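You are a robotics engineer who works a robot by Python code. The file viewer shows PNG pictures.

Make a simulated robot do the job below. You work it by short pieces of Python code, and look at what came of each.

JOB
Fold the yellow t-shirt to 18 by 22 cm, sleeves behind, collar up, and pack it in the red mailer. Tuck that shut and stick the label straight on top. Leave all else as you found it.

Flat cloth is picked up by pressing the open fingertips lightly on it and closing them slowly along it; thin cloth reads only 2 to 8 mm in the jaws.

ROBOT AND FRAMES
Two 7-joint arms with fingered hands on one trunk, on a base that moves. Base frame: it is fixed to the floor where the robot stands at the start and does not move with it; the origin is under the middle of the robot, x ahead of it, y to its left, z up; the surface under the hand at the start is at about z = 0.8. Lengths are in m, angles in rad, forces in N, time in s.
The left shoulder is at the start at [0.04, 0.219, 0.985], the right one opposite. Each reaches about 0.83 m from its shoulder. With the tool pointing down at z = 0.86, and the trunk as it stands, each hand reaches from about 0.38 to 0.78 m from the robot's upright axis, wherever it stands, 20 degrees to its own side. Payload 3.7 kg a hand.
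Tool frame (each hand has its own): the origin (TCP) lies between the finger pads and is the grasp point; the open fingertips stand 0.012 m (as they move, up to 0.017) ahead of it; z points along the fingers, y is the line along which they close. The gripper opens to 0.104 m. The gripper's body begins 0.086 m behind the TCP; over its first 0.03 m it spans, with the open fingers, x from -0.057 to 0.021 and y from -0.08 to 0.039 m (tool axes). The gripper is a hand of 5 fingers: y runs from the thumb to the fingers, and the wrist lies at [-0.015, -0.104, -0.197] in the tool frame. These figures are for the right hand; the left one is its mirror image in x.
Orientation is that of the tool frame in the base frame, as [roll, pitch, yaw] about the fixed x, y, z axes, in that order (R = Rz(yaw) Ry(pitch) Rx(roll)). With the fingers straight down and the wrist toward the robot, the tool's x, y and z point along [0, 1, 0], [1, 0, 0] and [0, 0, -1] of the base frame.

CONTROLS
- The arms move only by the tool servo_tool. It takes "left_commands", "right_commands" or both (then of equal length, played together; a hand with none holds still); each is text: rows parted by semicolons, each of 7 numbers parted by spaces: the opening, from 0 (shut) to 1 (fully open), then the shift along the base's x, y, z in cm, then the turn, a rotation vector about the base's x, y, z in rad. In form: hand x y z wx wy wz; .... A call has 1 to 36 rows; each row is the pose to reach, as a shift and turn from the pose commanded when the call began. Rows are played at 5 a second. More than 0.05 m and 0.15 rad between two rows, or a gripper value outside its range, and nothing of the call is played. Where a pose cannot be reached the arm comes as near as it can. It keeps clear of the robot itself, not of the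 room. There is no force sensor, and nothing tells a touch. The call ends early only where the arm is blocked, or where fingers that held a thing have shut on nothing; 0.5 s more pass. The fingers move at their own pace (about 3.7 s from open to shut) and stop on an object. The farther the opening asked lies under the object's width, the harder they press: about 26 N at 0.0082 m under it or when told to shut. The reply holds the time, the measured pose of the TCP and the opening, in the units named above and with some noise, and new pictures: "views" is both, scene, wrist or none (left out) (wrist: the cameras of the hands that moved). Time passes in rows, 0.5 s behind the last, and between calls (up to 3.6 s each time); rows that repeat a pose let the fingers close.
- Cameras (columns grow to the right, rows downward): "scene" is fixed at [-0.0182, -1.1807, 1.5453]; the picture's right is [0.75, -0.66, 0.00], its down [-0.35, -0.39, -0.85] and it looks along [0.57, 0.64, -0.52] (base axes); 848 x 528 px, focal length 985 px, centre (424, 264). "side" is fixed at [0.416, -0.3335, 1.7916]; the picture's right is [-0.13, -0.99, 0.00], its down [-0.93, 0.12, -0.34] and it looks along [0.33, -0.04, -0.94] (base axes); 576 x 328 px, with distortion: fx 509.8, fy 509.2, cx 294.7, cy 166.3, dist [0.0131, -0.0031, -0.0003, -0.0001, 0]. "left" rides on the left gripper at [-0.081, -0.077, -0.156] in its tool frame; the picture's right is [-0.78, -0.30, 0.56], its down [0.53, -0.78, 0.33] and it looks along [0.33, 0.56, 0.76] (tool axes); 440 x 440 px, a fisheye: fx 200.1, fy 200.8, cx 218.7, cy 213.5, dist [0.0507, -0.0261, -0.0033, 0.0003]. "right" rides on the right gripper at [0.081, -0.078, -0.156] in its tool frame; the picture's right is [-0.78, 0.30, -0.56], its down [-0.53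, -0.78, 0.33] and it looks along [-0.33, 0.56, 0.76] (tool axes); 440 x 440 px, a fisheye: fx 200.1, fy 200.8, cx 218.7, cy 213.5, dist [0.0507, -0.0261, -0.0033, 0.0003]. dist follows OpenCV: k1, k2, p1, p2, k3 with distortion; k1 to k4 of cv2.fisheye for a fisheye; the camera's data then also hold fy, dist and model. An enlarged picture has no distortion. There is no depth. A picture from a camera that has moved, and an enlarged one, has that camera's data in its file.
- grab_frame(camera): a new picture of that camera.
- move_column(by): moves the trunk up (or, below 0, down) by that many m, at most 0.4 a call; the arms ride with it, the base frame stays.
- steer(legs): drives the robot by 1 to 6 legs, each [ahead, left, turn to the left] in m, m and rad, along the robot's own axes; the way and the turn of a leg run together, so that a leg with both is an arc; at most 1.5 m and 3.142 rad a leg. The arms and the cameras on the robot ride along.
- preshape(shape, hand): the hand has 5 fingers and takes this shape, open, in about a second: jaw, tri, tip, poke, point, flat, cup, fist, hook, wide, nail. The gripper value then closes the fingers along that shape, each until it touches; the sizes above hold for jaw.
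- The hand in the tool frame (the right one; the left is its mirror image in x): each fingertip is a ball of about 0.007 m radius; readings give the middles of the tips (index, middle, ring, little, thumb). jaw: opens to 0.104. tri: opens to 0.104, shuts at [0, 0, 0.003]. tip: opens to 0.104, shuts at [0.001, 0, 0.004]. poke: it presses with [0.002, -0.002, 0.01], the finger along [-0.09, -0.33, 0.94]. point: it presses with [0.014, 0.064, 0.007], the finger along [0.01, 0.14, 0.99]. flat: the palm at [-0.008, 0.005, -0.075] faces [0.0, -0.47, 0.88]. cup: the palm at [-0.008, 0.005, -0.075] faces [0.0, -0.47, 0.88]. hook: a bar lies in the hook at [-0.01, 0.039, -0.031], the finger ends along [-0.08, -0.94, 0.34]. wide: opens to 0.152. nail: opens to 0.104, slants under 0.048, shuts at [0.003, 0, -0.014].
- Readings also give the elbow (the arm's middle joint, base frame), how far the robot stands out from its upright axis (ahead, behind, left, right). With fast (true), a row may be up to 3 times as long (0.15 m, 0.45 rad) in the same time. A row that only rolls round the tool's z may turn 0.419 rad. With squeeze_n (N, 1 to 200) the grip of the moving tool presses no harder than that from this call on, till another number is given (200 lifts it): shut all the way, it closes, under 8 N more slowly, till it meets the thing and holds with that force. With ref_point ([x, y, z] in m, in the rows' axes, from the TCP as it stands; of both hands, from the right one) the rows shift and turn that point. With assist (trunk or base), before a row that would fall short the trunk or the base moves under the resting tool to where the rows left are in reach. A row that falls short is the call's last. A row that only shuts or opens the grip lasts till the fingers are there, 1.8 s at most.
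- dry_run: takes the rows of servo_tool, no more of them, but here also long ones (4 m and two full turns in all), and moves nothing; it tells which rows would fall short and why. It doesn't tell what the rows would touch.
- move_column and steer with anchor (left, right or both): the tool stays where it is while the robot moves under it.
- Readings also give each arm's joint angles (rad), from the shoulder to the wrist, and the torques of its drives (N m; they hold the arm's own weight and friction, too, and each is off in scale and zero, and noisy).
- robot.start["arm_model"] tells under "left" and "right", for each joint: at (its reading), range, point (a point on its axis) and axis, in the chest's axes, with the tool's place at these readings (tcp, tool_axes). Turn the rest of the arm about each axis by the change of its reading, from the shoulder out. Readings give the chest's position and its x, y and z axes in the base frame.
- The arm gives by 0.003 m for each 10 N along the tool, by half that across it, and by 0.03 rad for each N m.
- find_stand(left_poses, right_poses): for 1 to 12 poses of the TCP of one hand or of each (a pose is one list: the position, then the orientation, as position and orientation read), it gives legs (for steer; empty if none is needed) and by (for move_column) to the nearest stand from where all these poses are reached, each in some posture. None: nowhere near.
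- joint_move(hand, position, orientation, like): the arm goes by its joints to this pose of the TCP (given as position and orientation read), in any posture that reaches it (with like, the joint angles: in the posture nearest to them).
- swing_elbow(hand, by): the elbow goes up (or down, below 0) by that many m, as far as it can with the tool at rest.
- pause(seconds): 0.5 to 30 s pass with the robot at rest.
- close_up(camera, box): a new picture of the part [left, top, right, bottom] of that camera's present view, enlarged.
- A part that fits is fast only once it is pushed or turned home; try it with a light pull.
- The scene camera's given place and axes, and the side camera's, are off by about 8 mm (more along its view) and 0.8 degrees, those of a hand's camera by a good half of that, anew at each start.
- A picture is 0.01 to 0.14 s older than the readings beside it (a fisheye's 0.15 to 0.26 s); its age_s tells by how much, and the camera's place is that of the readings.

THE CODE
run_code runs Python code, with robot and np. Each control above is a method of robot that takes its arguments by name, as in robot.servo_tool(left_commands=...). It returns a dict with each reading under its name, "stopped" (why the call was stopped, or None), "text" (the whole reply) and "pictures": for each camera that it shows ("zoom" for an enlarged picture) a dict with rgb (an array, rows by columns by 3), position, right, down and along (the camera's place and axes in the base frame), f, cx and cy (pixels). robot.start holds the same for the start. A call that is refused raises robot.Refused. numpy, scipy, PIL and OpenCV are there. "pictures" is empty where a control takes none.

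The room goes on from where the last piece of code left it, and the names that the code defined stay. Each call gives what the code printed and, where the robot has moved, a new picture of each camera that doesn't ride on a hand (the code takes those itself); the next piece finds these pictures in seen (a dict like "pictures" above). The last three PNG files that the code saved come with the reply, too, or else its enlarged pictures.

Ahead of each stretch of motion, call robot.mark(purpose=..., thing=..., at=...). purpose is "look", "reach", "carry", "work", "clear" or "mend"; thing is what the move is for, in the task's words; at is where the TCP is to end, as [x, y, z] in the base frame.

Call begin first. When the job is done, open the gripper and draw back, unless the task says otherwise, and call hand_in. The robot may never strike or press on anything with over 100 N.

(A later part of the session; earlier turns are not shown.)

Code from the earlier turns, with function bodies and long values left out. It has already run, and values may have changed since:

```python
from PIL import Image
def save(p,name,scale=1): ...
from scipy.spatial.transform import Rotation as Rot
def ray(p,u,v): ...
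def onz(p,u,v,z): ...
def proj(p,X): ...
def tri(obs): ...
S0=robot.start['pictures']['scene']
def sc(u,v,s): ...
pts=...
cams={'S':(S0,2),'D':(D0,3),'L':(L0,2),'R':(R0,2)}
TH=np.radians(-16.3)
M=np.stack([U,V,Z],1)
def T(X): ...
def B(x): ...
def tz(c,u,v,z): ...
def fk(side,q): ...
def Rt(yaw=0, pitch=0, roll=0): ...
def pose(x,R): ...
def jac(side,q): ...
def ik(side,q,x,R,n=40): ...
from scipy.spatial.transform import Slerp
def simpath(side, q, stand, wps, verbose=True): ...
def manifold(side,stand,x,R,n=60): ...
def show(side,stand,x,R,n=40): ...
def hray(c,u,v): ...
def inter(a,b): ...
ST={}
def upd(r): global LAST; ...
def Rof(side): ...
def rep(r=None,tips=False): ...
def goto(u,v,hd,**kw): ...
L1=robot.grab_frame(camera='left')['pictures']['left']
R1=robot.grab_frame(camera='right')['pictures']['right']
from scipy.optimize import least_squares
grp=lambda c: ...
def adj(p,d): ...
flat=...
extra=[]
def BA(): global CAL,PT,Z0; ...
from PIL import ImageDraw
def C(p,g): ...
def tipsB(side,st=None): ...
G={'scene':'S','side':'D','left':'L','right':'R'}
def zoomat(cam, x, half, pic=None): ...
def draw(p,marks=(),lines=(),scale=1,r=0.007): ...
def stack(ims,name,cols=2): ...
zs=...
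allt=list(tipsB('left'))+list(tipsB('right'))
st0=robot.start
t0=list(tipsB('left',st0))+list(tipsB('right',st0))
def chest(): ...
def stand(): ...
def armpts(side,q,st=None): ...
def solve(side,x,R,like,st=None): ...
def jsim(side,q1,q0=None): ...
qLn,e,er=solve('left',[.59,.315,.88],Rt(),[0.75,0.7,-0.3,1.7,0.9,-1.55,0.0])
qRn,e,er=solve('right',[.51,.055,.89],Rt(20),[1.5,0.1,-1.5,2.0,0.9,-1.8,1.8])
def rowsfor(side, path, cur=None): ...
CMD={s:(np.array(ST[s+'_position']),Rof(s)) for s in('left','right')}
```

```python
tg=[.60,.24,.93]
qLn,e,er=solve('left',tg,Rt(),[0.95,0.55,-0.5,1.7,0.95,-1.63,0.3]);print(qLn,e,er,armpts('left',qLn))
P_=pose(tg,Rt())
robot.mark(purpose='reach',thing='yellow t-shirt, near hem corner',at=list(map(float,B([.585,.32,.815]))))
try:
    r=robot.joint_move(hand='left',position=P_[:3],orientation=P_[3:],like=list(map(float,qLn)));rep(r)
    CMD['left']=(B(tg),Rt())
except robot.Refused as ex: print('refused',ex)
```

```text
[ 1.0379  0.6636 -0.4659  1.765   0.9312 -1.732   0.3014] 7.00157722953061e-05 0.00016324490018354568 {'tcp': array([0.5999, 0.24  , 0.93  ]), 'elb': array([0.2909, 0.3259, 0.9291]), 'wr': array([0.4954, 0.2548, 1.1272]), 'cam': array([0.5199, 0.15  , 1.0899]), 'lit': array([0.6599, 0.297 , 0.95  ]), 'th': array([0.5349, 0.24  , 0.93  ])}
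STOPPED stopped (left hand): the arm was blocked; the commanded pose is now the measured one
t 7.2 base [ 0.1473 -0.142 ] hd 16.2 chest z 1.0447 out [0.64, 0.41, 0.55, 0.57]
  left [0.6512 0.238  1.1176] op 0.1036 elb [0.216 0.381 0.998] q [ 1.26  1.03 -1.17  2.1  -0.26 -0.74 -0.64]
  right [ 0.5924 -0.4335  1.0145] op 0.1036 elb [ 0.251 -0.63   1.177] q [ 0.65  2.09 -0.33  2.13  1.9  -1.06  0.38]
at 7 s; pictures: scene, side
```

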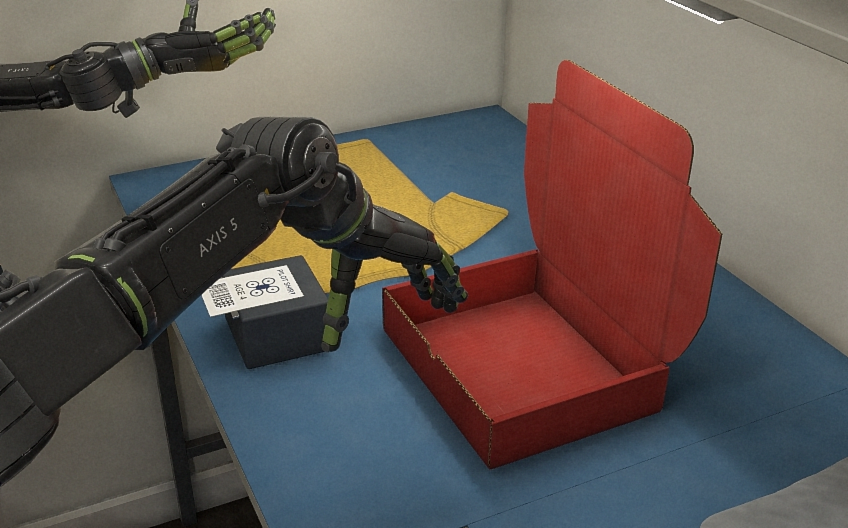

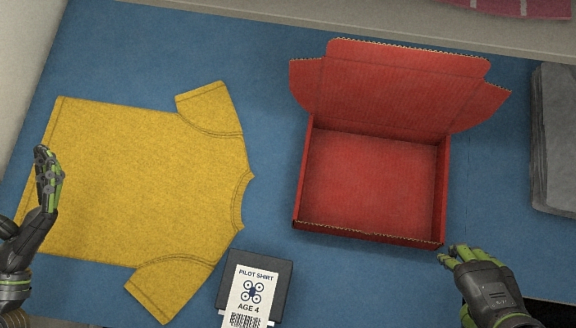

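```python
print(LAST['text'])
a=robot.grab_frame(camera='left')['pictures']['left'];b=robot.grab_frame(camera='right')['pictures']['right']
stack([draw(a,scale=2),draw(b,scale=2)],'a.png')
print(armpts('left',ST['left_joint angles']))
```

```text
time_s: 7.2
left_position: [0.6918, 0.0457, 1.1176]
left_orientation: [-0.506, -0.883, -2.177]
left_opening: 0.1036
left_shape: jaw
left_fingertips: [[-0.0067, 0.0584, 0.0026], [0.0104, 0.0594, 0.0038], [0.0269, 0.0606, -0.0001], [0.0428, 0.0571, -0.02], [0.0002, -0.0598, 0.0028]]
left_joint angles: [1.26, 1.031, -1.173, 2.1, -0.255, -0.738, -0.639]
left_joint torques: [11.14, 4.84, 8.8, 1.7, -0.78, -0.07, -0.17]
left_elbow: [0.314, 0.305, 0.998]
right_position: [0.4469, -0.5823, 1.0145]
right_orientation: [-3.131, -0.003, 1.574]
right_opening: 0.1036
right_shape: jaw
right_fingertips: [[0.0058, 0.0572, 0.0027], [-0.0111, 0.0591, 0.0038], [-0.0285, 0.0587, 0.0002], [-0.0425, 0.0574, -0.0186], [0.0002, -0.0589, 0.002]]
right_joint angles: [0.654, 2.091, -0.332, 2.129, 1.902, -1.059, 0.375]
right_joint torques: [2.34, 11.72, 4.19, -2.51, -0.3, 1.02, -0.03]
right_elbow: [0.0641, -0.6751, 1.177]
trunk travel left (down, up): [-0.282, 0.189]
robot x, y, heading: [0.1015, -0.1776, -0.001]
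stands out: [0.64, 0.41, 0.55, 0.57]
chest position: [0.1014, -0.1784, 1.0447]
chest axes: [[1.0, 0.0002, -0.0001], [-0.0002, 1.0, 0.0011], [0.0001, -0.0011, 1.0]]
stopped (left hand): the arm was blocked; the commanded pose is now the measured one
{'tcp': array([0.6507, 0.2398, 1.1179]), 'elb': array([0.2158, 0.3815, 0.9972]), 'wr': array([0.4405, 0.2008, 1.0516]), 'cam': array([0.5044, 0.2665, 0.9837]), 'lit': array([0.6682, 0.1578, 1.1325]), 'th': array([0.6044, 0.281 , 1.1377])}
at 7 s; pictures: a.png
```

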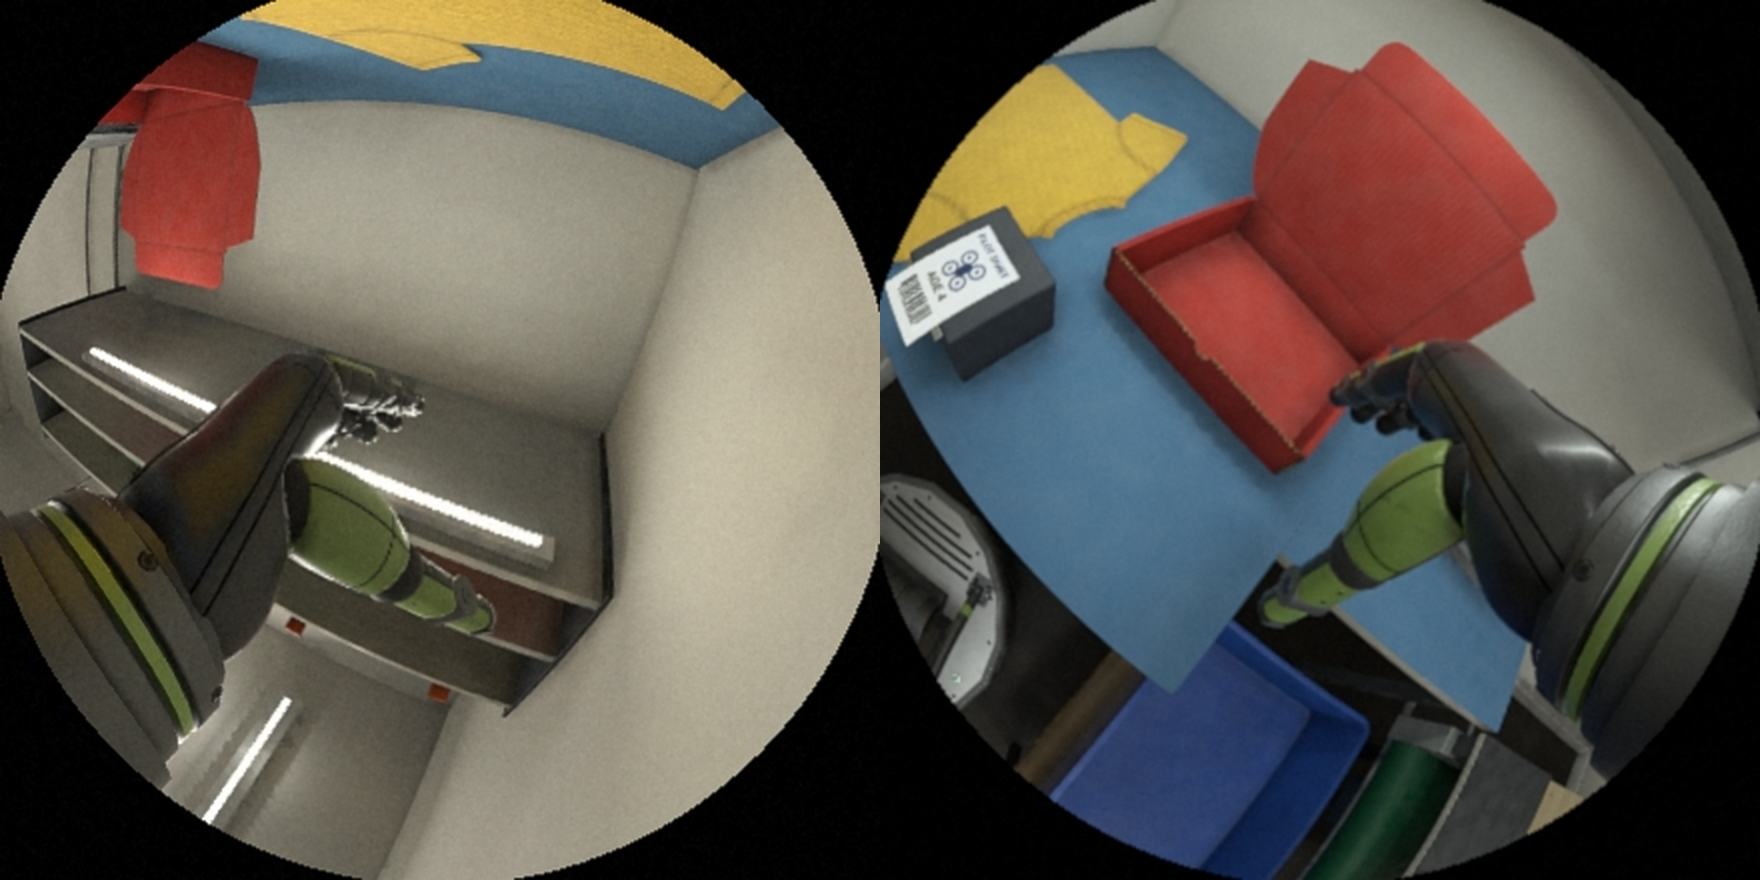

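```python
robot.mark(purpose='mend',thing='left elbow, clear of the wall',at=ST['left_position'])
r=robot.swing_elbow(hand='left',by=-0.13);rep(r,True);print(r['text'][-200:])
CMD['left']=(np.array(ST['left_position']),Rof('left'))
print(Rot.from_matrix(Rt()@Rof('left').T).as_rotvec())
```

```text
t 8.9 base [ 0.1473 -0.142 ] hd 16.2 chest z 1.0447 out [0.64, 0.41, 0.49, 0.57]
  left [0.6513 0.2376 1.1172] op 0.1036 elb [0.243 0.316 0.869] q [ 0.72  0.68 -0.43  2.1   0.11 -0.7  -1.45]
     tips [[-0.0067, 0.0584, 0.0026], [0.0104, 0.0594, 0.0038], [0.0269, 0.0606, -0.0001], [0.0428, 0.0571, -0.02], [0.0002, -0.0598, 0.0028]] tq [12.79, 6.4, 6.85, 2.99, -0.54, 1.08, 0.04]
  right [ 0.5923 -0.4333  1.0146] op 0.1036 elb [ 0.251 -0.63   1.178] q [ 0.65  2.09 -0.33  2.13  1.9  -1.06  0.38]
     tips [[0.0058, 0.0572, 0.0027], [-0.0111, 0.0591, 0.0038], [-0.0285, 0.0587, 0.0002], [-0.0425, 0.0574, -0.0186], [0.0002, -0.0589, 0.002]] tq [3.3, 11.02, 4.15, -2.5, -0.33, 1.05, 0.0]
ot x, y, heading: [0.1015, -0.1776, -0.001]
stands out: [0.64, 0.41, 0.49, 0.57]
chest position: [0.1015, -0.1781, 1.0447]
chest axes: [[1.0, 0.0, -0.0002], [0.0, 1.0, 0.0008], [0.0002, -0.0008, 1.0]]
[-1.9069  1.2149  0.7448]
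at 9 s; pictures: scene, side
```

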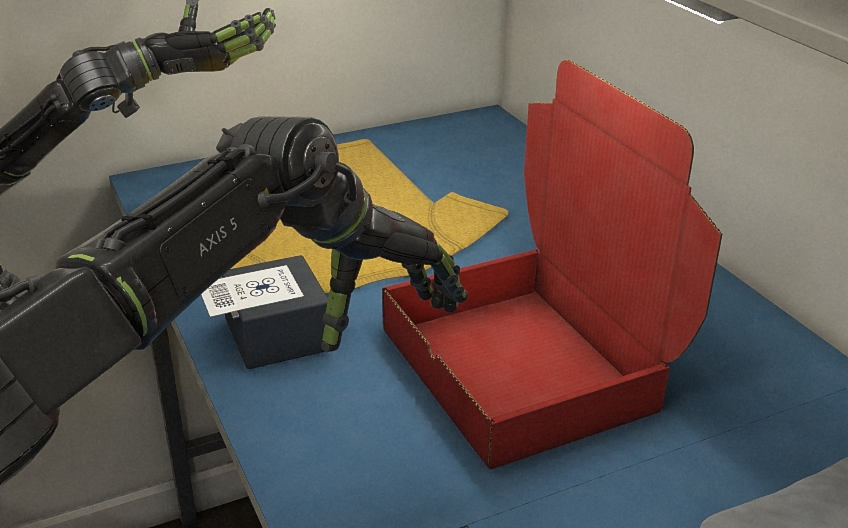

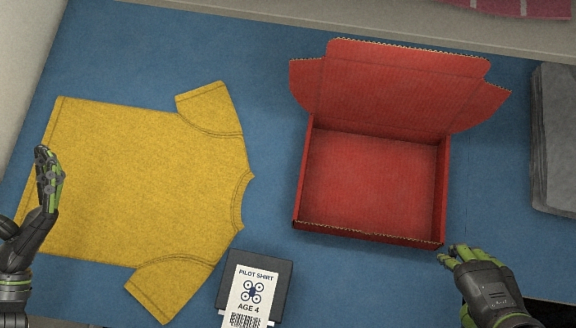

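```python
OP={'left':1.,'right':1.}
def worst(x,R,side='left',st=None):
    st=st or stand();Rc=M@Rot.from_euler('z',st[2],degrees=True).as_matrix();c=B([st[0],st[1],st[3]])
    S=T(Rc@np.array([.0395,.221,0])+c);W=T(B(x)+R@[.015,-.104,-.197]);d=np.linalg.norm(W-S);n=(W-S)/d
    a=(0.318**2-0.293**2+d*d)/(2*d);h=np.sqrt(max(0,.318**2-a*a));return S[1]+a*n[1]+h*np.sqrt(1-n[1]**2)
def cur(side): return (OP[side],T(CMD[side][0]),CMD[side][1])
def seg(a,b,n,ease=False):
    sl=Slerp([0,1],Rot.from_matrix([a[2],b[2]]));o=[]
    for s in np.linspace(0,1,n+1)[1:]:
        if ease:s=0.5*s+0.5*(1-np.cos(np.pi*s))/2
        o.append((a[0]+(b[0]-a[0])*s,np.array(a[1])+(np.array(b[1])-np.array(a[1]))*s,sl(s).as_matrix()))
    return o
from scipy.interpolate import PchipInterpolator
def spline(side,wps,ns,start=None):
    # smooth path through waypoints; ns rows per leg
    W=[start or cur(side)]+list(wps);t=np.r_[0,np.cumsum(ns)]
    f=PchipInterpolator(t,np.array([np.r_[w[0],w[1]] for w in W]));sl=Slerp(t,Rot.from_matrix([w[2] for w in W]))
    return [(float(np.clip(f(k)[0],0,1)),f(k)[1:],sl(k).as_matrix()) for k in range(1,t[-1]+1)]
def chk(side,path):
    a=cur(side);md=mr=0
    for b in path:
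        md=max(md,np.linalg.norm(np.array(b[1])-a[1]));mr=max(mr,Rot.from_matrix(b[2]@a[2].T).magnitude());a=b
    return round(md,3),round(mr,3)
def play(left=None,right=None,dry=False,tips=False,**kw):
    P={s:p for s,p in(('left',left),('right',right)) if p}
    n=max(len(p) for p in P.values());P={s:list(p)+[p[-1]]*(n-len(p)) for s,p in P.items()}
    a={s+'_commands':rowsfor(s,p) for s,p in P.items()}
    if dry:
        print(n,'rows',{s:chk(s,p) for s,p in P.items()},robot.dry_run(**a)['text'].split('\n')[0:len(P)],'worst elbow v',round(max(worst(w[1],w[2]) for w in P['left']),3) if left else '');return
    r=robot.servo_tool(**a,**kw);rep(r,tips)
    for s,p in P.items():
        OP[s]=p[-1][0];CMD[s]=(B(p[-1][1]),p[-1][2])
        e=T(ST[s+'_position'])-p[-1][1];er=Rot.from_matrix(Rof(s)@p[-1][2].T).as_rotvec()
        print('  ',s,'err mm',np.round(e*1000,1),'rot',np.round(T(er),3))
        if r['stopped'] or np.linalg.norm(e)>0.015: CMD[s]=(np.array(ST[s+'_position']),Rof(s));print('   command reset to measured')
    if r['stopped'] or 'short' in r['text']: print(r['text'].split('chest axes')[-1])
    return r
q0=np.array(ST['left_joint angles'])
q1,e,er=solve('left',[.645,.2,.92],Rt(),[1.0,0.45,-0.4,1.6,0.8,-1.7,0.3]);print(q1,e)
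st=stand();Rc=M@Rot.from_euler('z',st[2],degrees=True).as_matrix();c=B([st[0],st[1],st[3]])
pl=[];N=20
for s in np.linspace(0,1,N+1)[1:]:
    p,R,_=fk('left',q0+(q1-q0)*s);pl.append((1-0.55*s,T(Rc@p+c),Rc@R))
pl[-1]=(0.45,np.array([.645,.2,.92]),Rt())
for w in pl[::3]:print(w[1],round(worst(w[1],w[2]),3))
pr=spline('right',[(.45,[.535,-.10,.96],Rt(20))],[N])
play(pl,pr,dry=True)
```

```text
[ 1.052   0.4561 -0.4676  1.649   0.749  -1.7467  0.2722] 2.2221014190087545e-06
[0.6588 0.2484 1.1044] 0.385
[0.6775 0.2664 1.0635] 0.382
[0.6869 0.272  1.0223] 0.377
[0.6876 0.2663 0.9851] 0.373
[0.6809 0.2517 0.9548] 0.368
[0.6683 0.2312 0.9336] 0.362
[0.6513 0.2079 0.9218] 0.355
20 rows {'left': (np.float64(0.018), 0.134), 'right': (np.float64(0.017), 0.003)} ['every row is in reach', 'left fingertips at the last pose, as now bent (base frame): [[0.729, -0.01, 0.918], [0.735, 0.006, 0.917], [0.74, 0.021, 0.921], [0.742, 0.037, 0.94], [0.619, 0.028, 0.919]]'] worst elbow v 0.385
at 9 s; pictures: scene, side
```

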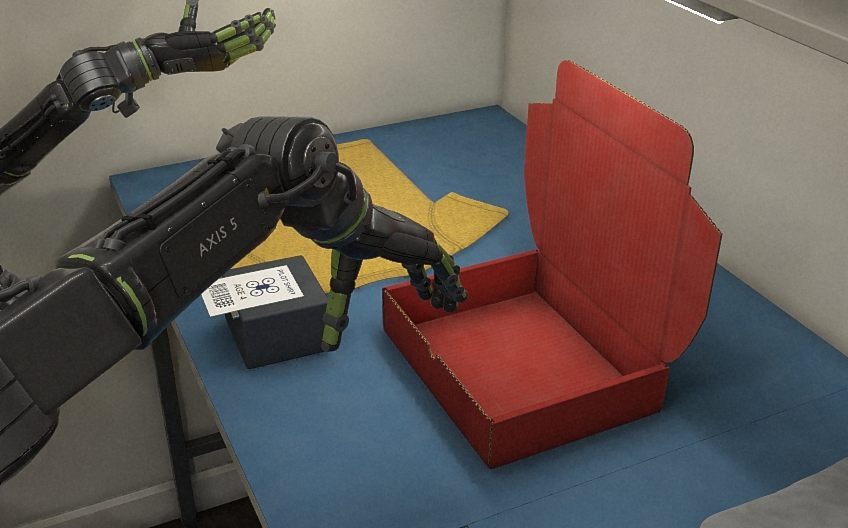

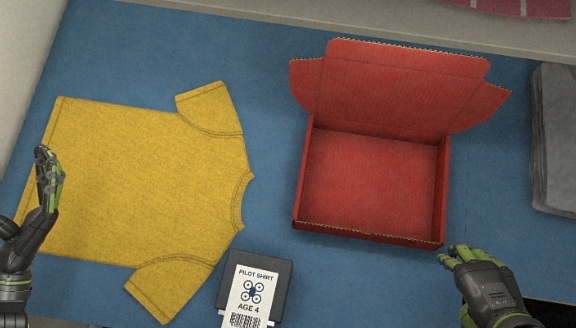

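```python
pl2=[(w[0],w[1]+np.array([.035,-.02,0])*np.sin(np.pi*((i+1)/N)**0.7),w[2]) for i,w in enumerate(pl)]
print([round(worst(w[1],w[2]),3) for w in pl2[::2]],chk('left',pl2))
robot.mark(purpose='reach',thing='yellow t-shirt, near hem corner and near sleeve',at=list(map(float,B([.585,.32,.815]))))
r=play(pl2,pr,tips=True,views='wrist')
L2=r['pictures']['left'];R2=r['pictures']['right']
stack([draw(L2,scale=2),draw(R2,scale=2)],'a.png')
```

```text
[np.float64(0.38), np.float64(0.372), np.float64(0.365), np.float64(0.36), np.float64(0.357), np.float64(0.355), np.float64(0.354), np.float64(0.353), np.float64(0.353), np.float64(0.353)] (np.float64(0.025), 0.134)
t 14.1 base [ 0.1472 -0.1419] hd 16.2 chest z 1.0449 out [0.64, 0.41, 0.35, 0.44]
  left [0.6455 0.2012 0.9207] op 0.0465 elb [0.36  0.223 0.888] q [ 0.97  0.24 -0.2   1.65  0.48 -1.9   0.06]
     tips [[-0.006, 0.0314, 0.0041], [0.0114, 0.0302, 0.0032], [0.027, 0.0315, -0.0001], [0.0423, 0.0325, -0.0124], [0.0001, -0.0315, 0.0035]] tq [16.3, 4.1, 5.06, 4.5, 0.04, 0.84, -0.15]
  right [ 0.5343 -0.0992  0.961 ] op 0.047 elb [ 0.502 -0.431  1.212] q [-0.9   2.56  1.34  2.27  1.44 -1.36  1.65]
     tips [[0.0063, 0.0303, 0.0041], [-0.0106, 0.0308, 0.004], [-0.0262, 0.0309, -0.0002], [-0.0425, 0.0335, -0.0125], [-0.0002, -0.0315, 0.0031]] tq [13.37, 0.99, 3.56, -2.5, -0.77, -0.03, -0.04]
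   left err mm [0.5 1.2 0.7] rot [-0.002  0.004  0.002]
   right err mm [-0.7  0.8  1. ] rot [ 0.001 -0.001  0.002]
at 14 s; pictures: scene, side, a.png
```

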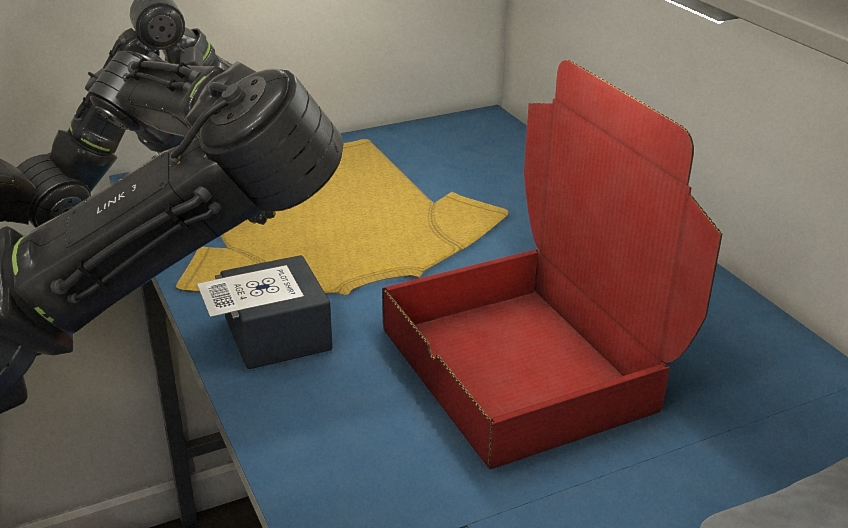

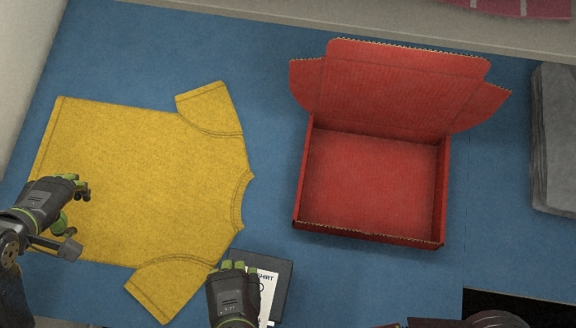

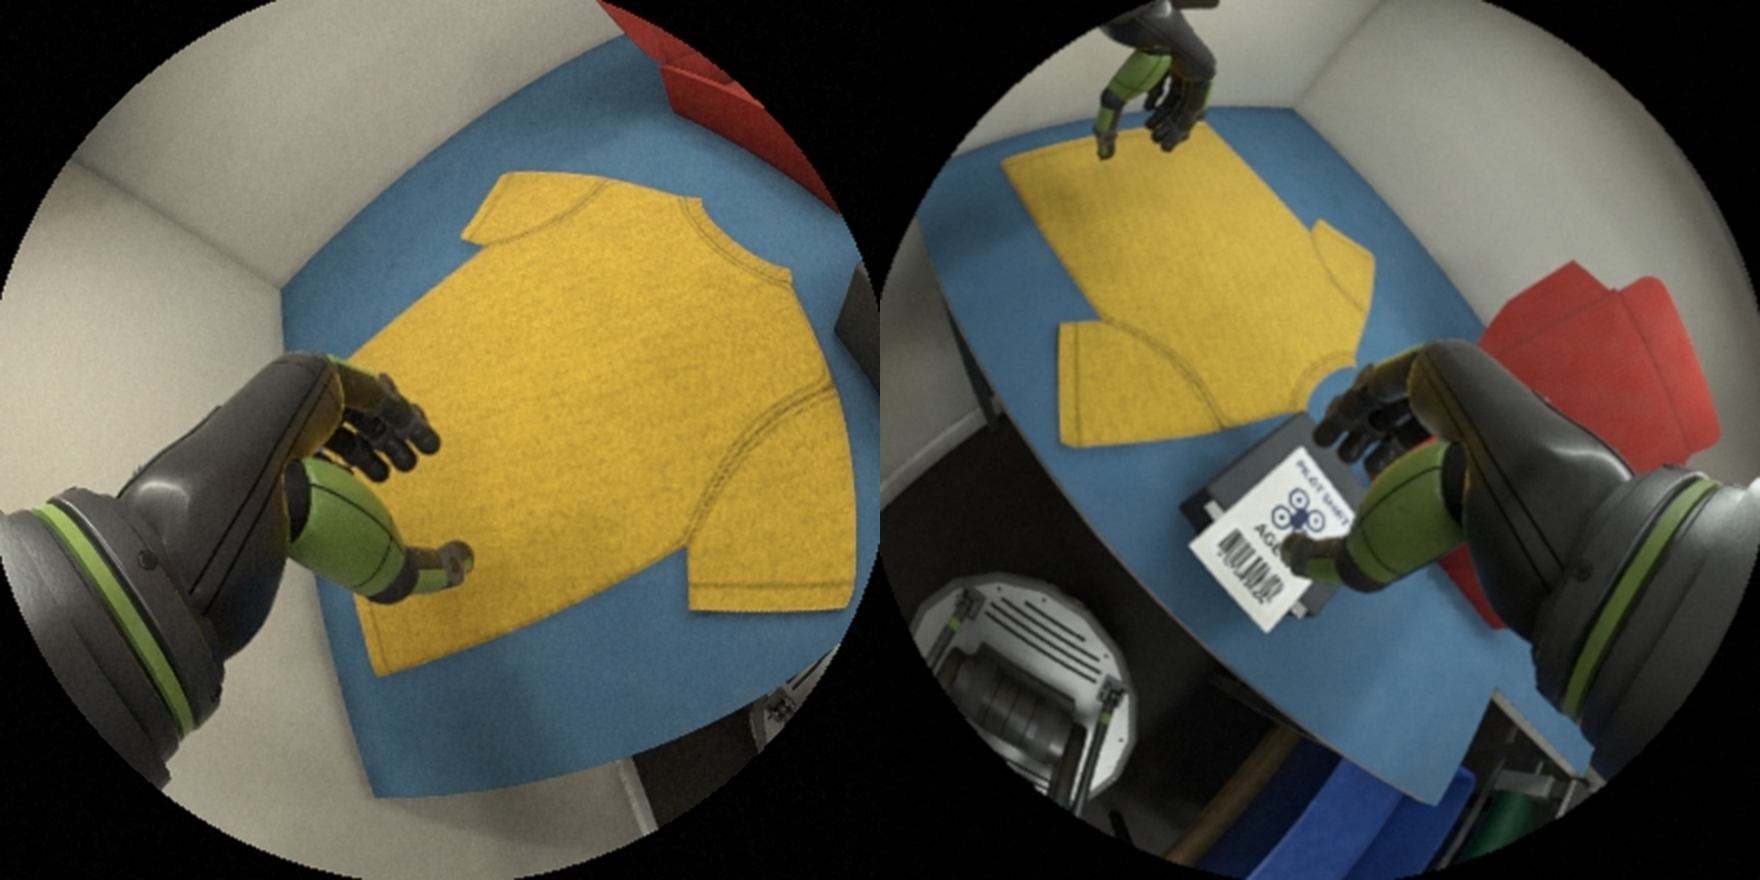

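```python
qRn,e,er=solve('right',[.515,.04,.97],Rt(20),[1.7,0.15,-1.6,2.0,1.1,-1.7,1.8]);print(qRn,e,er);jsim('right',qRn)
# predicted left elbow with a min-norm solver
simpath('left',q0,stand(),[(w[1],w[2]) for w in pl2],verbose=False)
qq=simpath('left',q0,stand(),[(w[1],w[2]) for w in pl2],verbose=False);print('model',qq,'real',ST['left_joint angles'])
simpath('left',ST['left_joint angles'],stand(),[([.6,.3,.87],Rt()),([.582,.32,.815],Rt()),([.65,.32,.86],Rt()),([.73,.32,.815],Rt())])
for k,uv in dict(cufF2=(505,172),cufF1=(460,237),colF=(700,198),colN=(790,270),cufN1=(689,611),pitN=(686,545),hemN=(378,676),boxFLtop=(835,148),boxBLtop=(660,66),tabcorner=(281,290),tabNL=(374,797)).items():
    if k not in('boxFLtop',): pts[k]['L2']=uv
for k,uv in dict(hemN=(121,161),cufF1=(440,219),cufF2=(495,256),cufN1=(179,323),cufN2=(182,447),pitN=(224,320),labFL=(424,446),labNL=(308,543),labNR=(388,633),tabcorner=(413,108),tabNR=(557,805),earL=(693,261)).items(): pts[k]['R2']=uv
cams['L2']=(L2,2);cams['R2']=(R2,2)
BA()
for k in ['hemN','hemF','pitN','pitF','cufN1','cufN2','cufF1','cufF2','colN','colF','labFL','labFR','labNL','labNR']:print(k,PT[k])
for k in ['hemN','pitN','cufN1','cufN2']:
    print(k,{c:np.round(T(onz(C(cams[c][0],c),*sc(*uv,cams[c][1]),Z0+.002))[:2],3) for c,uv in pts[k].items()})
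```

```text
[ 1.8527  0.1306 -1.4254  1.8786  1.2471 -1.7234  1.6383] 9.318817367048174e-07 1.9323777894701953e-06
   tcp[ 0.53 -0.1   0.96] elb[ 0.5  -0.43  1.21] wr[ 0.44 -0.15  1.16] cam[ 0.43 -0.04  1.12] lit[ 0.61 -0.13  0.98] th[ 0.47 -0.12  0.96]
   tcp[ 0.64 -0.28  1.03] elb[ 0.41 -0.56  1.21] wr[ 0.51 -0.28  1.21] cam[ 0.56 -0.19  1.19] lit[ 0.68 -0.35  1.05] th[ 0.58 -0.26  1.02]
   tcp[ 0.66 -0.4   1.01] elb[ 0.35 -0.63  1.11] wr[ 0.53 -0.42  1.19] cam[ 0.61 -0.34  1.2 ] lit[ 0.67 -0.48  1.  ] th[ 0.6  -0.36  1.01]
   tcp[ 0.67 -0.36  0.94] elb[ 0.38 -0.62  0.99] wr[ 0.57 -0.44  1.13] cam[ 0.65 -0.36  1.14] lit[ 0.68 -0.44  0.91] th[ 0.61 -0.33  0.97]
   tcp[ 0.66 -0.2   0.94] elb[ 0.48 -0.53  0.94] wr[ 0.6  -0.33  1.11] cam[ 0.66 -0.23  1.13] lit[ 0.69 -0.26  0.89] th[ 0.6  -0.19  0.96]
   tcp[ 0.58 -0.04  0.97] elb[ 0.55 -0.4   1.01] wr[ 0.55 -0.15  1.16] cam[ 0.57 -0.04  1.17] lit[ 0.65 -0.09  0.94] th[ 0.52 -0.05  0.99]
   tcp[0.51 0.04 0.97] elb[ 0.54 -0.28  1.14] wr[ 0.42 -0.01  1.17] cam[0.41 0.1  1.13] lit[0.59 0.01 0.99] th[0.45 0.02 0.97]
model [ 0.9504 -0.0111  0.0477  1.6492  0.1543 -1.9757 -0.2105] real [0.972, 0.237, -0.197, 1.651, 0.483, -1.899, 0.059]
left [0.6  0.3  0.87] err 0.000 0.00 elb [0.3  0.27 0.86] maxv 0.27 wr [0.5  0.31 1.07] [ 0.8  0.4 -0.   1.7  0.6 -1.8 -0.1]
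left [0.58 0.32 0.82] err 0.000 0.00 elb [0.26 0.27 0.83] maxv 0.27 wr [0.48 0.33 1.01] [ 0.6  0.5  0.   1.7  0.6 -1.7 -0.2]
left [0.65 0.32 0.86] err 0.000 0.00 elb [0.32 0.26 0.88] maxv 0.27 wr [0.55 0.33 1.06] [ 0.9  0.4 -0.1  1.4  0.6 -1.7 -0.2]
left [0.73 0.32 0.82] err 0.000 0.00 elb [0.37 0.24 0.91] maxv 0.26 wr [0.63 0.33 1.01] [ 1.1  0.3 -0.2  0.9  0.5 -1.4 -0.3]
rms 0.9041558451987155 z0 0.8061758289051083 +- 0.0032110010334247523
[[-0.0073 -0.0011  0.0173  0.0005  0.005  -0.0076]
 [-0.0006  0.0006 -0.0019  0.0026  0.0063 -0.0111]
 [ 0.0018 -0.0082  0.0034 -0.0088 -0.0017  0.0069]
 [ 0.0053 -0.0038  0.0001  0.0082  0.0029  0.0077]]
hemN [0.59   0.3673 0.8082]
hemF [0.9175 0.3714 0.8081]
pitN [0.5884 0.1081 0.8082]
pitF [0.9199 0.1095 0.8083]
cufN1 [0.5522 0.124  0.8082]
cufN2 [0.4958 0.0319 0.8076]
cufF1 [0.9604 0.1246 0.8095]
cufF2 [1.0129 0.0326 0.8085]
colN [ 0.7009 -0.0776  0.8072]
colF [ 0.8084 -0.0774  0.8075]
labFL [ 0.6172 -0.0873  0.88  ]
labFR [ 0.613  -0.1621  0.8795]
labNL [ 0.5043 -0.081   0.878 ]
labNR [ 0.4995 -0.1567  0.8793]
hemN {'S': array([0.59 , 0.367]), 'D': array([0.59 , 0.368]), 'L1': array([0.591, 0.369]), 'L2': array([0.59 , 0.367]), 'R2': array([0.594, 0.365])}
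pitN {'D': array([0.589, 0.109]), 'L': array([0.587, 0.108]), 'R': array([0.588, 0.108]), 'L1': array([0.588, 0.111]), 'L2': array([0.589, 0.108]), 'R2': array([0.591, 0.105])}
cufN1 {'D': array([0.552, 0.124]), 'L': array([0.552, 0.124]), 'R': array([0.551, 0.125]), 'L1': array([0.553, 0.125]), 'L2': array([0.552, 0.124]), 'R2': array([0.554, 0.123])}
cufN2 {'S': array([0.496, 0.031]), 'D': array([0.497, 0.033]), 'L': array([0.496, 0.033]), 'R': array([0.494, 0.032]), 'L1': array([0.497, 0.028]), 'R2': array([0.496, 0.03 ])}
at 14 s; pictures: none, as the robot has not moved
```

```python
pl=spline('left',[(.33,[.615,.31,.875],Rt(8)),(.3,[.613,.33,.845],Rt(10))],[6,3])
pr=spline('right',[(.3,[.53,-.11,1.01],Rt(18))],[9])
play(pl,pr,dry=True)
r=play(pl,pr,tips=True)
```

```text
9 rows {'left': (np.float64(0.027), 0.023), 'right': (np.float64(0.006), 0.004)} ['every row is in reach', 'left fingertips at the last pose, as now bent (base frame): [[0.711, 0.136, 0.842], [0.712, 0.153, 0.842], [0.715, 0.169, 0.846], [0.718, 0.184, 0.858], [0.65, 0.149, 0.843]]'] worst elbow v 0.384
t 16.9 base [ 0.1472 -0.1419] hd 16.2 chest z 1.0458 out [0.64, 0.41, 0.41, 0.45]
  left [0.613  0.3307 0.846 ] op 0.0305 elb [0.293 0.267 0.853] q [ 0.77  0.43 -0.03  1.59  0.51 -1.7  -0.04]
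     tips [[-0.0059, 0.0233, 0.0041], [0.0114, 0.0233, 0.0032], [0.0276, 0.0236, 0.0003], [0.0426, 0.0247, -0.0124], [-0.0004, -0.0239, 0.0025]] tq [14.58, 6.05, 4.25, 5.01, 0.04, 0.77, -0.11]
  right [ 0.5288 -0.1085  1.0112] op 0.0319 elb [ 0.484 -0.444  1.231] q [-0.81  2.53  1.42  2.22  1.59 -1.42  1.57]
     tips [[0.005, 0.023, 0.0038], [-0.0116, 0.0233, 0.004], [-0.0277, 0.0222, -0.0001], [-0.0424, 0.0261, -0.0116], [0.0001, -0.024, 0.0032]] tq [11.85, 1.85, 3.49, -2.78, -0.78, 0.02, -0.02]
   left err mm [0.  0.7 1. ] rot [-0.003  0.001 -0.002]
   right err mm [-1.2  1.5  1.2] rot [-0.002 -0.001  0.002]
at 17 s; pictures: scene, side
```

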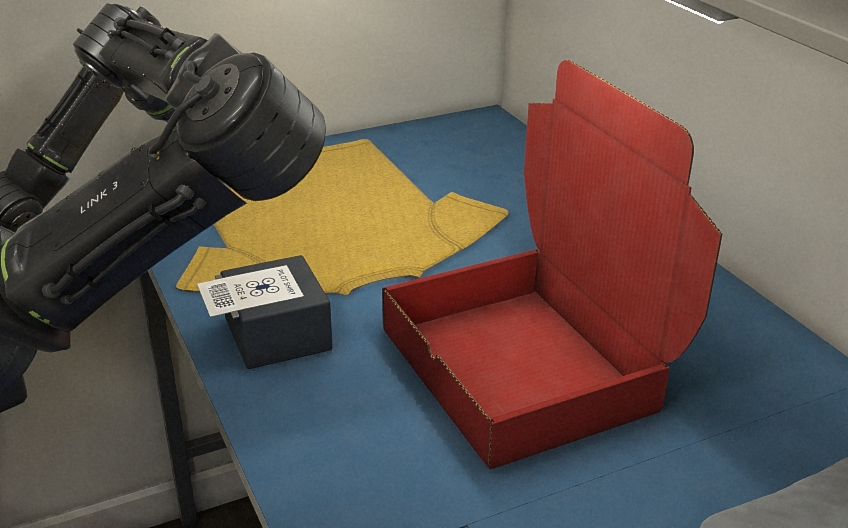

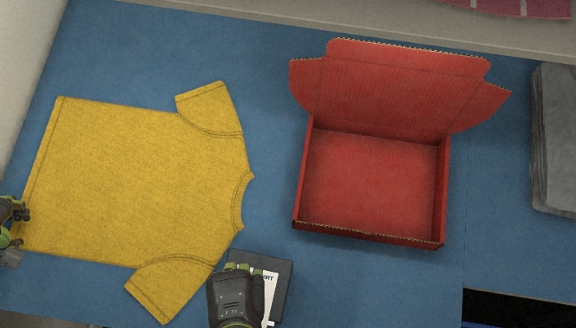

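```python
tg=[.525,.03,.98]
qRn,e,er=solve('right',tg,Rt(15),[1.8,0.15,-1.6,2.0,1.2,-1.7,1.8]);print(qRn,e,er);jsim('right',qRn)
P_=pose(tg,Rt(15))
robot.mark(purpose='reach',thing='yellow t-shirt, near sleeve',at=list(map(float,B([.525,.045,.815]))))
try:
    r=robot.joint_move(hand='right',position=P_[:3],orientation=P_[3:],like=list(map(float,qRn)));rep(r)
    CMD['right']=(B(tg),Rt(15)) if not r['stopped'] else (np.array(ST['right_position']),Rof('right'))
except robot.Refused as ex: print('refused',ex)
```

```text
[ 1.9158  0.1487 -1.463   1.8606  1.3031 -1.7229  1.6953] 4.7393933287965534e-07 1.2605211788212944e-06
   tcp[ 0.53 -0.11  1.01] elb[ 0.48 -0.44  1.23] wr[ 0.43 -0.15  1.21] cam[ 0.42 -0.05  1.17] lit[ 0.6  -0.14  1.03] th[ 0.47 -0.13  1.01]
   tcp[ 0.63 -0.28  1.07] elb[ 0.39 -0.57  1.21] wr[ 0.49 -0.3   1.25] cam[ 0.55 -0.2   1.24] lit[ 0.67 -0.36  1.09] th[ 0.56 -0.27  1.07]
   tcp[ 0.64 -0.4   1.04] elb[ 0.34 -0.64  1.11] wr[ 0.52 -0.43  1.23] cam[ 0.6  -0.35  1.23] lit[ 0.66 -0.48  1.03] th[ 0.59 -0.36  1.05]
   tcp[ 0.66 -0.36  0.98] elb[ 0.39 -0.62  1.  ] wr[ 0.56 -0.45  1.15] cam[ 0.65 -0.38  1.17] lit[ 0.67 -0.43  0.94] th[ 0.61 -0.33  1.  ]
   tcp[ 0.65 -0.2   0.96] elb[ 0.48 -0.53  0.96] wr[ 0.6  -0.33  1.14] cam[ 0.66 -0.24  1.16] lit[ 0.68 -0.26  0.92] th[ 0.6  -0.19  1.  ]
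   tcp[ 0.58 -0.04  0.98] elb[ 0.56 -0.41  1.03] wr[ 0.55 -0.15  1.18] cam[ 0.57 -0.04  1.18] lit[ 0.64 -0.1   0.96] th[ 0.52 -0.05  1.01]
   tcp[0.52 0.03 0.98] elb[ 0.54 -0.28  1.16] wr[ 0.43 -0.01  1.18] cam[0.42 0.1  1.14] lit[ 0.6  -0.01  1.  ] th[0.46 0.01 0.98]
refused it found no way there; nothing moved
at 17 s; pictures: scene, side
```

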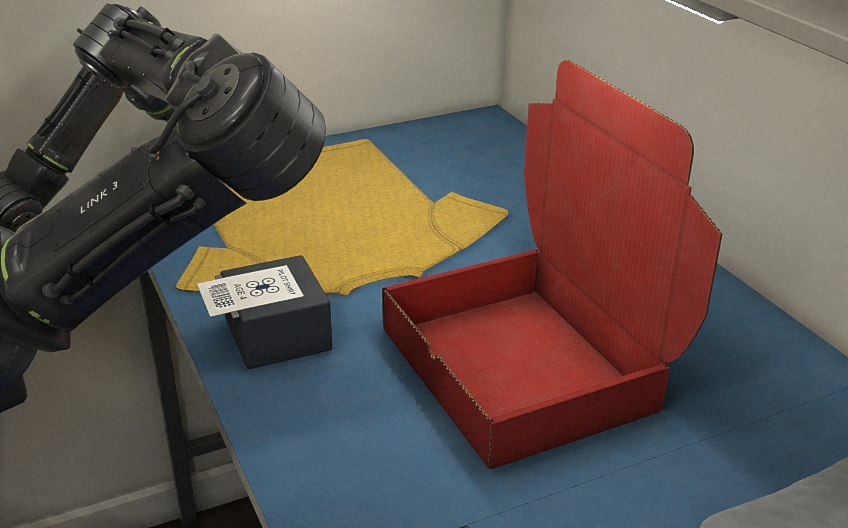

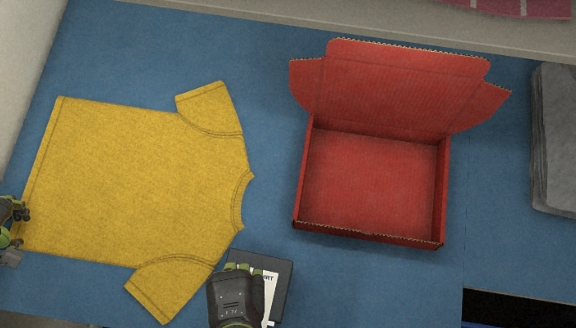

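```python
pr=spline('right',[(.3,[.525,.03,.95],Rt(15)),(.3,[.525,.045,.82],Rt(15)),(.3,[.65,.045,.9],Rt(15)),(.3,[.78,.045,.82],Rt(15))],[6,6,6,6])
print(robot.dry_run(right_commands=rowsfor('right',pr))['text'])
q0=np.array(ST['right_joint angles']);p0=armpts('right',q0)['tcp']
for tg in ([.55,-.2,1.0],[.55,-.25,1.0],[.55,-.3,1.0],[.58,-.25,1.0]):
  for like in ([1.8,0.5,-1.7,2.2,1.4,-1.5,1.6],[1.3,0.5,-1.3,2.2,1.0,-1.7,1.4]):
    q1,e,er=solve('right',tg,Rt(15),like);d=np.array(tg)-p0;mx=0;mz=9
    for s in np.linspace(0,1,15):
        a=armpts('right',q0+(q1-q0)*s);p=a['tcp'];k=np.clip((p-p0)@d/(d@d),0,1);mx=max(mx,np.linalg.norm(p-p0-k*d));mz=min(mz,p[2],a['lit'][2])
    print(tg,np.round(q1,2),round(e,4),'dev',round(mx,3),'minz',round(mz,3),a['elb'])
```

```text
right hand would fall short: row 1, 2, 3, 4, 5, 6, 7, 8, 9, 10, 11, 12, 13, 14, 15, 16, 17, 18, 19, 20, 21, 22, 23, 24 (row 1: joint 2 at its end (1 is at the shoulder); short by 0.023 m and 0.0 rad; another posture of the arm reaches the last pose; with assist the robot looks for a place from which the rows are in reach)
right fingertips at the last pose, as now bent (base frame): [[0.783, -0.169, 0.818], [0.783, -0.186, 0.818], [0.783, -0.203, 0.822], [0.784, -0.218, 0.834], [0.736, -0.174, 0.818]]
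[0.55, -0.2, 1.0] [ 2.1   0.96 -1.51  2.35  1.5  -1.6   1.4 ] 0.0 dev 0.2 minz 0.983 [ 0.4788 -0.5299  1.1493]
[0.55, -0.2, 1.0] [ 1.61  0.85 -0.95  2.35  1.38 -1.95  1.36] 0.0 dev 0.207 minz 0.976 [ 0.5221 -0.4954  1.0672]
[0.55, -0.25, 1.0] [ 2.12  1.16 -1.5   2.4   1.53 -1.6   1.26] 0.0 dev 0.161 minz 0.994 [ 0.4434 -0.5759  1.1251]
[0.55, -0.25, 1.0] [ 1.58  1.06 -0.88  2.4   1.45 -1.88  1.23] 0.0 dev 0.159 minz 0.991 [ 0.4836 -0.5499  1.0615]
[0.55, -0.3, 1.0] [ 2.14  1.35 -1.49  2.41  1.56 -1.6   1.08] 0.0 dev 0.131 minz 0.997 [ 0.4014 -0.6122  1.0962]
[0.55, -0.3, 1.0] [ 1.54  1.28 -0.82  2.41  1.51 -1.77  1.07] 0.0 dev 0.116 minz 0.998 [ 0.4297 -0.5985  1.0574]
[0.58, -0.25, 1.0] [ 2.09  1.15 -1.53  2.31  1.48 -1.56  1.18] 0.0 dev 0.166 minz 0.991 [ 0.4478 -0.5731  1.1221]
[0.58, -0.25, 1.0] [ 1.56  1.06 -0.92  2.31  1.38 -1.83  1.14] 0.0 dev 0.167 minz 0.99 [ 0.4837 -0.55    1.0582]
at 17 s; pictures: scene, side
```

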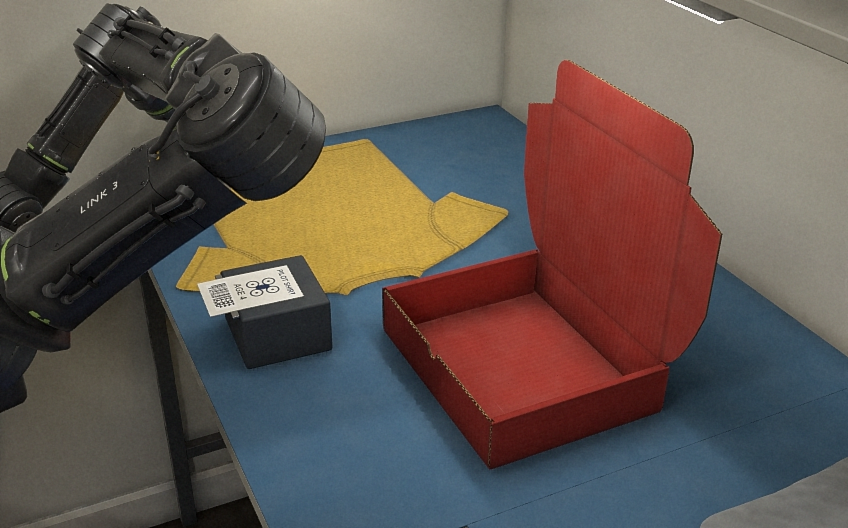

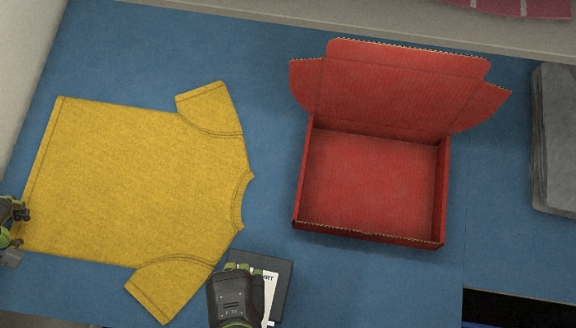

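```python
tg=[.56,-.23,1.0]
qRn,e,er=solve('right',tg,Rt(15),[1.8,0.9,-1.3,2.3,1.45,-1.7,1.3]);print(qRn,e,er)
simpath('right',qRn,stand(),[([.525,.03,.93],Rt(15)),([.525,.045,.82],Rt(15)),([.65,.045,.9],Rt(15)),([.78,.045,.82],Rt(15))])
P_=pose(tg,Rt(15))
try:
    r=robot.joint_move(hand='right',position=P_[:3],orientation=P_[3:],like=list(map(float,qRn)));rep(r)
    CMD['right']=(B(tg),Rt(15)) if not r['stopped'] else (np.array(ST['right_position']),Rof('right'))
    pr=spline('right',[(.3,[.525,.03,.93],Rt(15)),(.3,[.525,.045,.82],Rt(15)),(.3,[.65,.045,.9],Rt(15)),(.3,[.78,.045,.82],Rt(15))],[9,6,6,6])
    print(robot.dry_run(right_commands=rowsfor('right',pr))['text'])
except robot.Refused as ex: print('refused',ex)
```

```text
[ 1.8588  1.0531 -1.2361  2.3514  1.4578 -1.7187  1.2793] 3.419915713771507e-05 8.645247289242652e-05
right [0.52 0.03 0.93] err 0.000 0.00 elb [ 0.55 -0.28  1.11] maxv -0.28 wr [ 0.43 -0.01  1.13] [ 1.8  0.1 -1.5  1.9  1.2 -1.7  1.7]
right [0.52 0.04 0.82] err 0.000 0.00 elb [ 0.55 -0.26  1.05] maxv -0.26 wr [0.43 0.   1.02] [ 1.6  0.1 -1.7  1.9  0.9 -1.6  1.8]
right [0.65 0.04 0.9 ] err 0.000 0.00 elb [ 0.56 -0.29  1.09] maxv -0.27 wr [0.55 0.   1.1 ] [ 1.7  0.2 -1.6  1.6  1.1 -1.5  1.4]
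right [0.78 0.04 0.82] err 0.000 0.00 elb [ 0.55 -0.26  1.04] maxv -0.26 wr [0.68 0.   1.02] [ 1.5  0.1 -1.6  1.   1.  -1.1  1.1]
t 22.4 base [ 0.1472 -0.1419] hd 16.2 chest z 1.0447 out [0.64, 0.41, 0.41, 0.55]
  left [0.6133 0.33   0.8461] op 0.0305 elb [0.294 0.265 0.852] q [ 0.77  0.42 -0.03  1.59  0.49 -1.71 -0.04]
  right [ 0.5608 -0.23    0.9994] op 0.0319 elb [ 0.484 -0.546  1.098] q [ 1.83  1.04 -1.19  2.35  1.46 -1.75  1.29]
every row is in reach
right fingertips at the last pose, as now bent (base frame): [[0.784, -0.17, 0.816], [0.784, -0.187, 0.816], [0.784, -0.204, 0.82], [0.785, -0.219, 0.832], [0.737, -0.175, 0.817]]
at 22 s; pictures: scene, side
```

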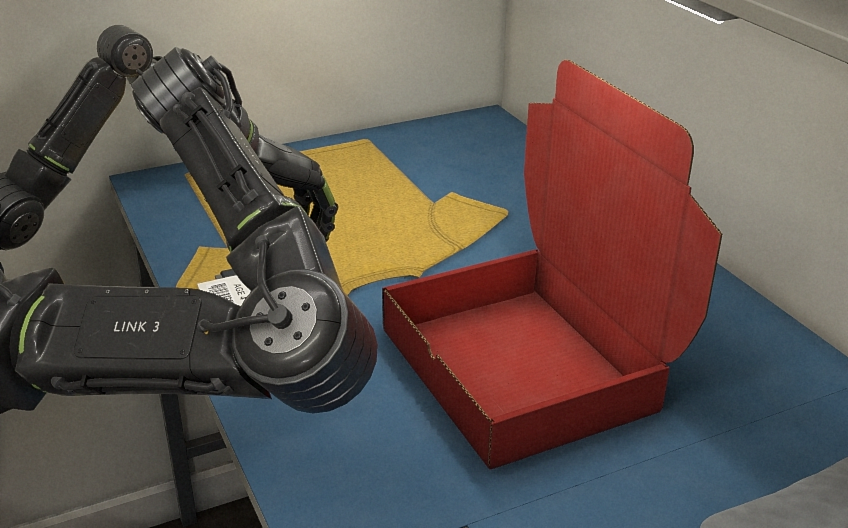

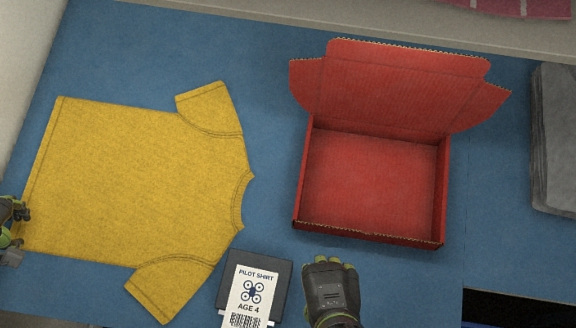

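```python
pr=spline('right',[(.3,[.53,.015,.935],Rt(15)),(.3,[.523,.045,.828],Rt(15))],[8,6])
pl=spline('left',[(.3,[.613,.33,.828],Rt(10))],[14])
r=play(pl,pr,tips=True)
def hz(side,x=None,half=70,marks=True,lines=(),scale=None):
    base=robot.grab_frame(camera=side)['pictures'][side]
    z=zoomat(side,T(ST[side+'_position'])+[0,0,-.01] if x is None else x,half,base)
    return z,draw(z,list(tipsB(side)) if marks else (),lines,scale=scale or 800/z['rgb'].shape[1])
outl=[[PT[k] for k in ['hemN','pitN','cufN1','cufN2','colN','colF','cufF2','cufF1','pitF','hemF','hemN']]]
zl,il=hz('left',lines=outl);zr,ir=hz('right',lines=outl);stack([il,ir],'a.png')
```

```text
t 26.3 base [ 0.1472 -0.1419] hd 16.2 chest z 1.0434 out [0.64, 0.41, 0.41, 0.29]
  left [0.6133 0.3312 0.8289] op 0.0305 elb [0.289 0.263 0.843] q [ 0.74  0.42 -0.02  1.59  0.49 -1.68 -0.05]
     tips [[-0.0059, 0.0233, 0.0041], [0.0114, 0.0233, 0.0032], [0.0276, 0.0236, 0.0003], [0.0426, 0.0247, -0.0124], [-0.0004, -0.0239, 0.0025]] tq [14.69, 6.31, 4.93, 5.4, 0.01, 0.85, -0.17]
  right [0.5235 0.0445 0.8285] op 0.0319 elb [ 0.553 -0.26   1.066] q [ 1.65  0.09 -1.7   1.91  0.98 -1.62  1.87]
     tips [[0.005, 0.023, 0.0038], [-0.0116, 0.0233, 0.004], [-0.0277, 0.0222, -0.0001], [-0.0424, 0.0261, -0.0116], [0.0001, -0.024, 0.0032]] tq [16.94, 0.82, 4.61, -0.45, -0.71, -0.32, -0.08]
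   left err mm [0.3 1.2 0.9] rot [-0.003  0.005  0.003]
   right err mm [ 0.5 -0.5  0.5] rot [ 0.001  0.002 -0.002]
at 26 s; pictures: scene, side, a.png
```

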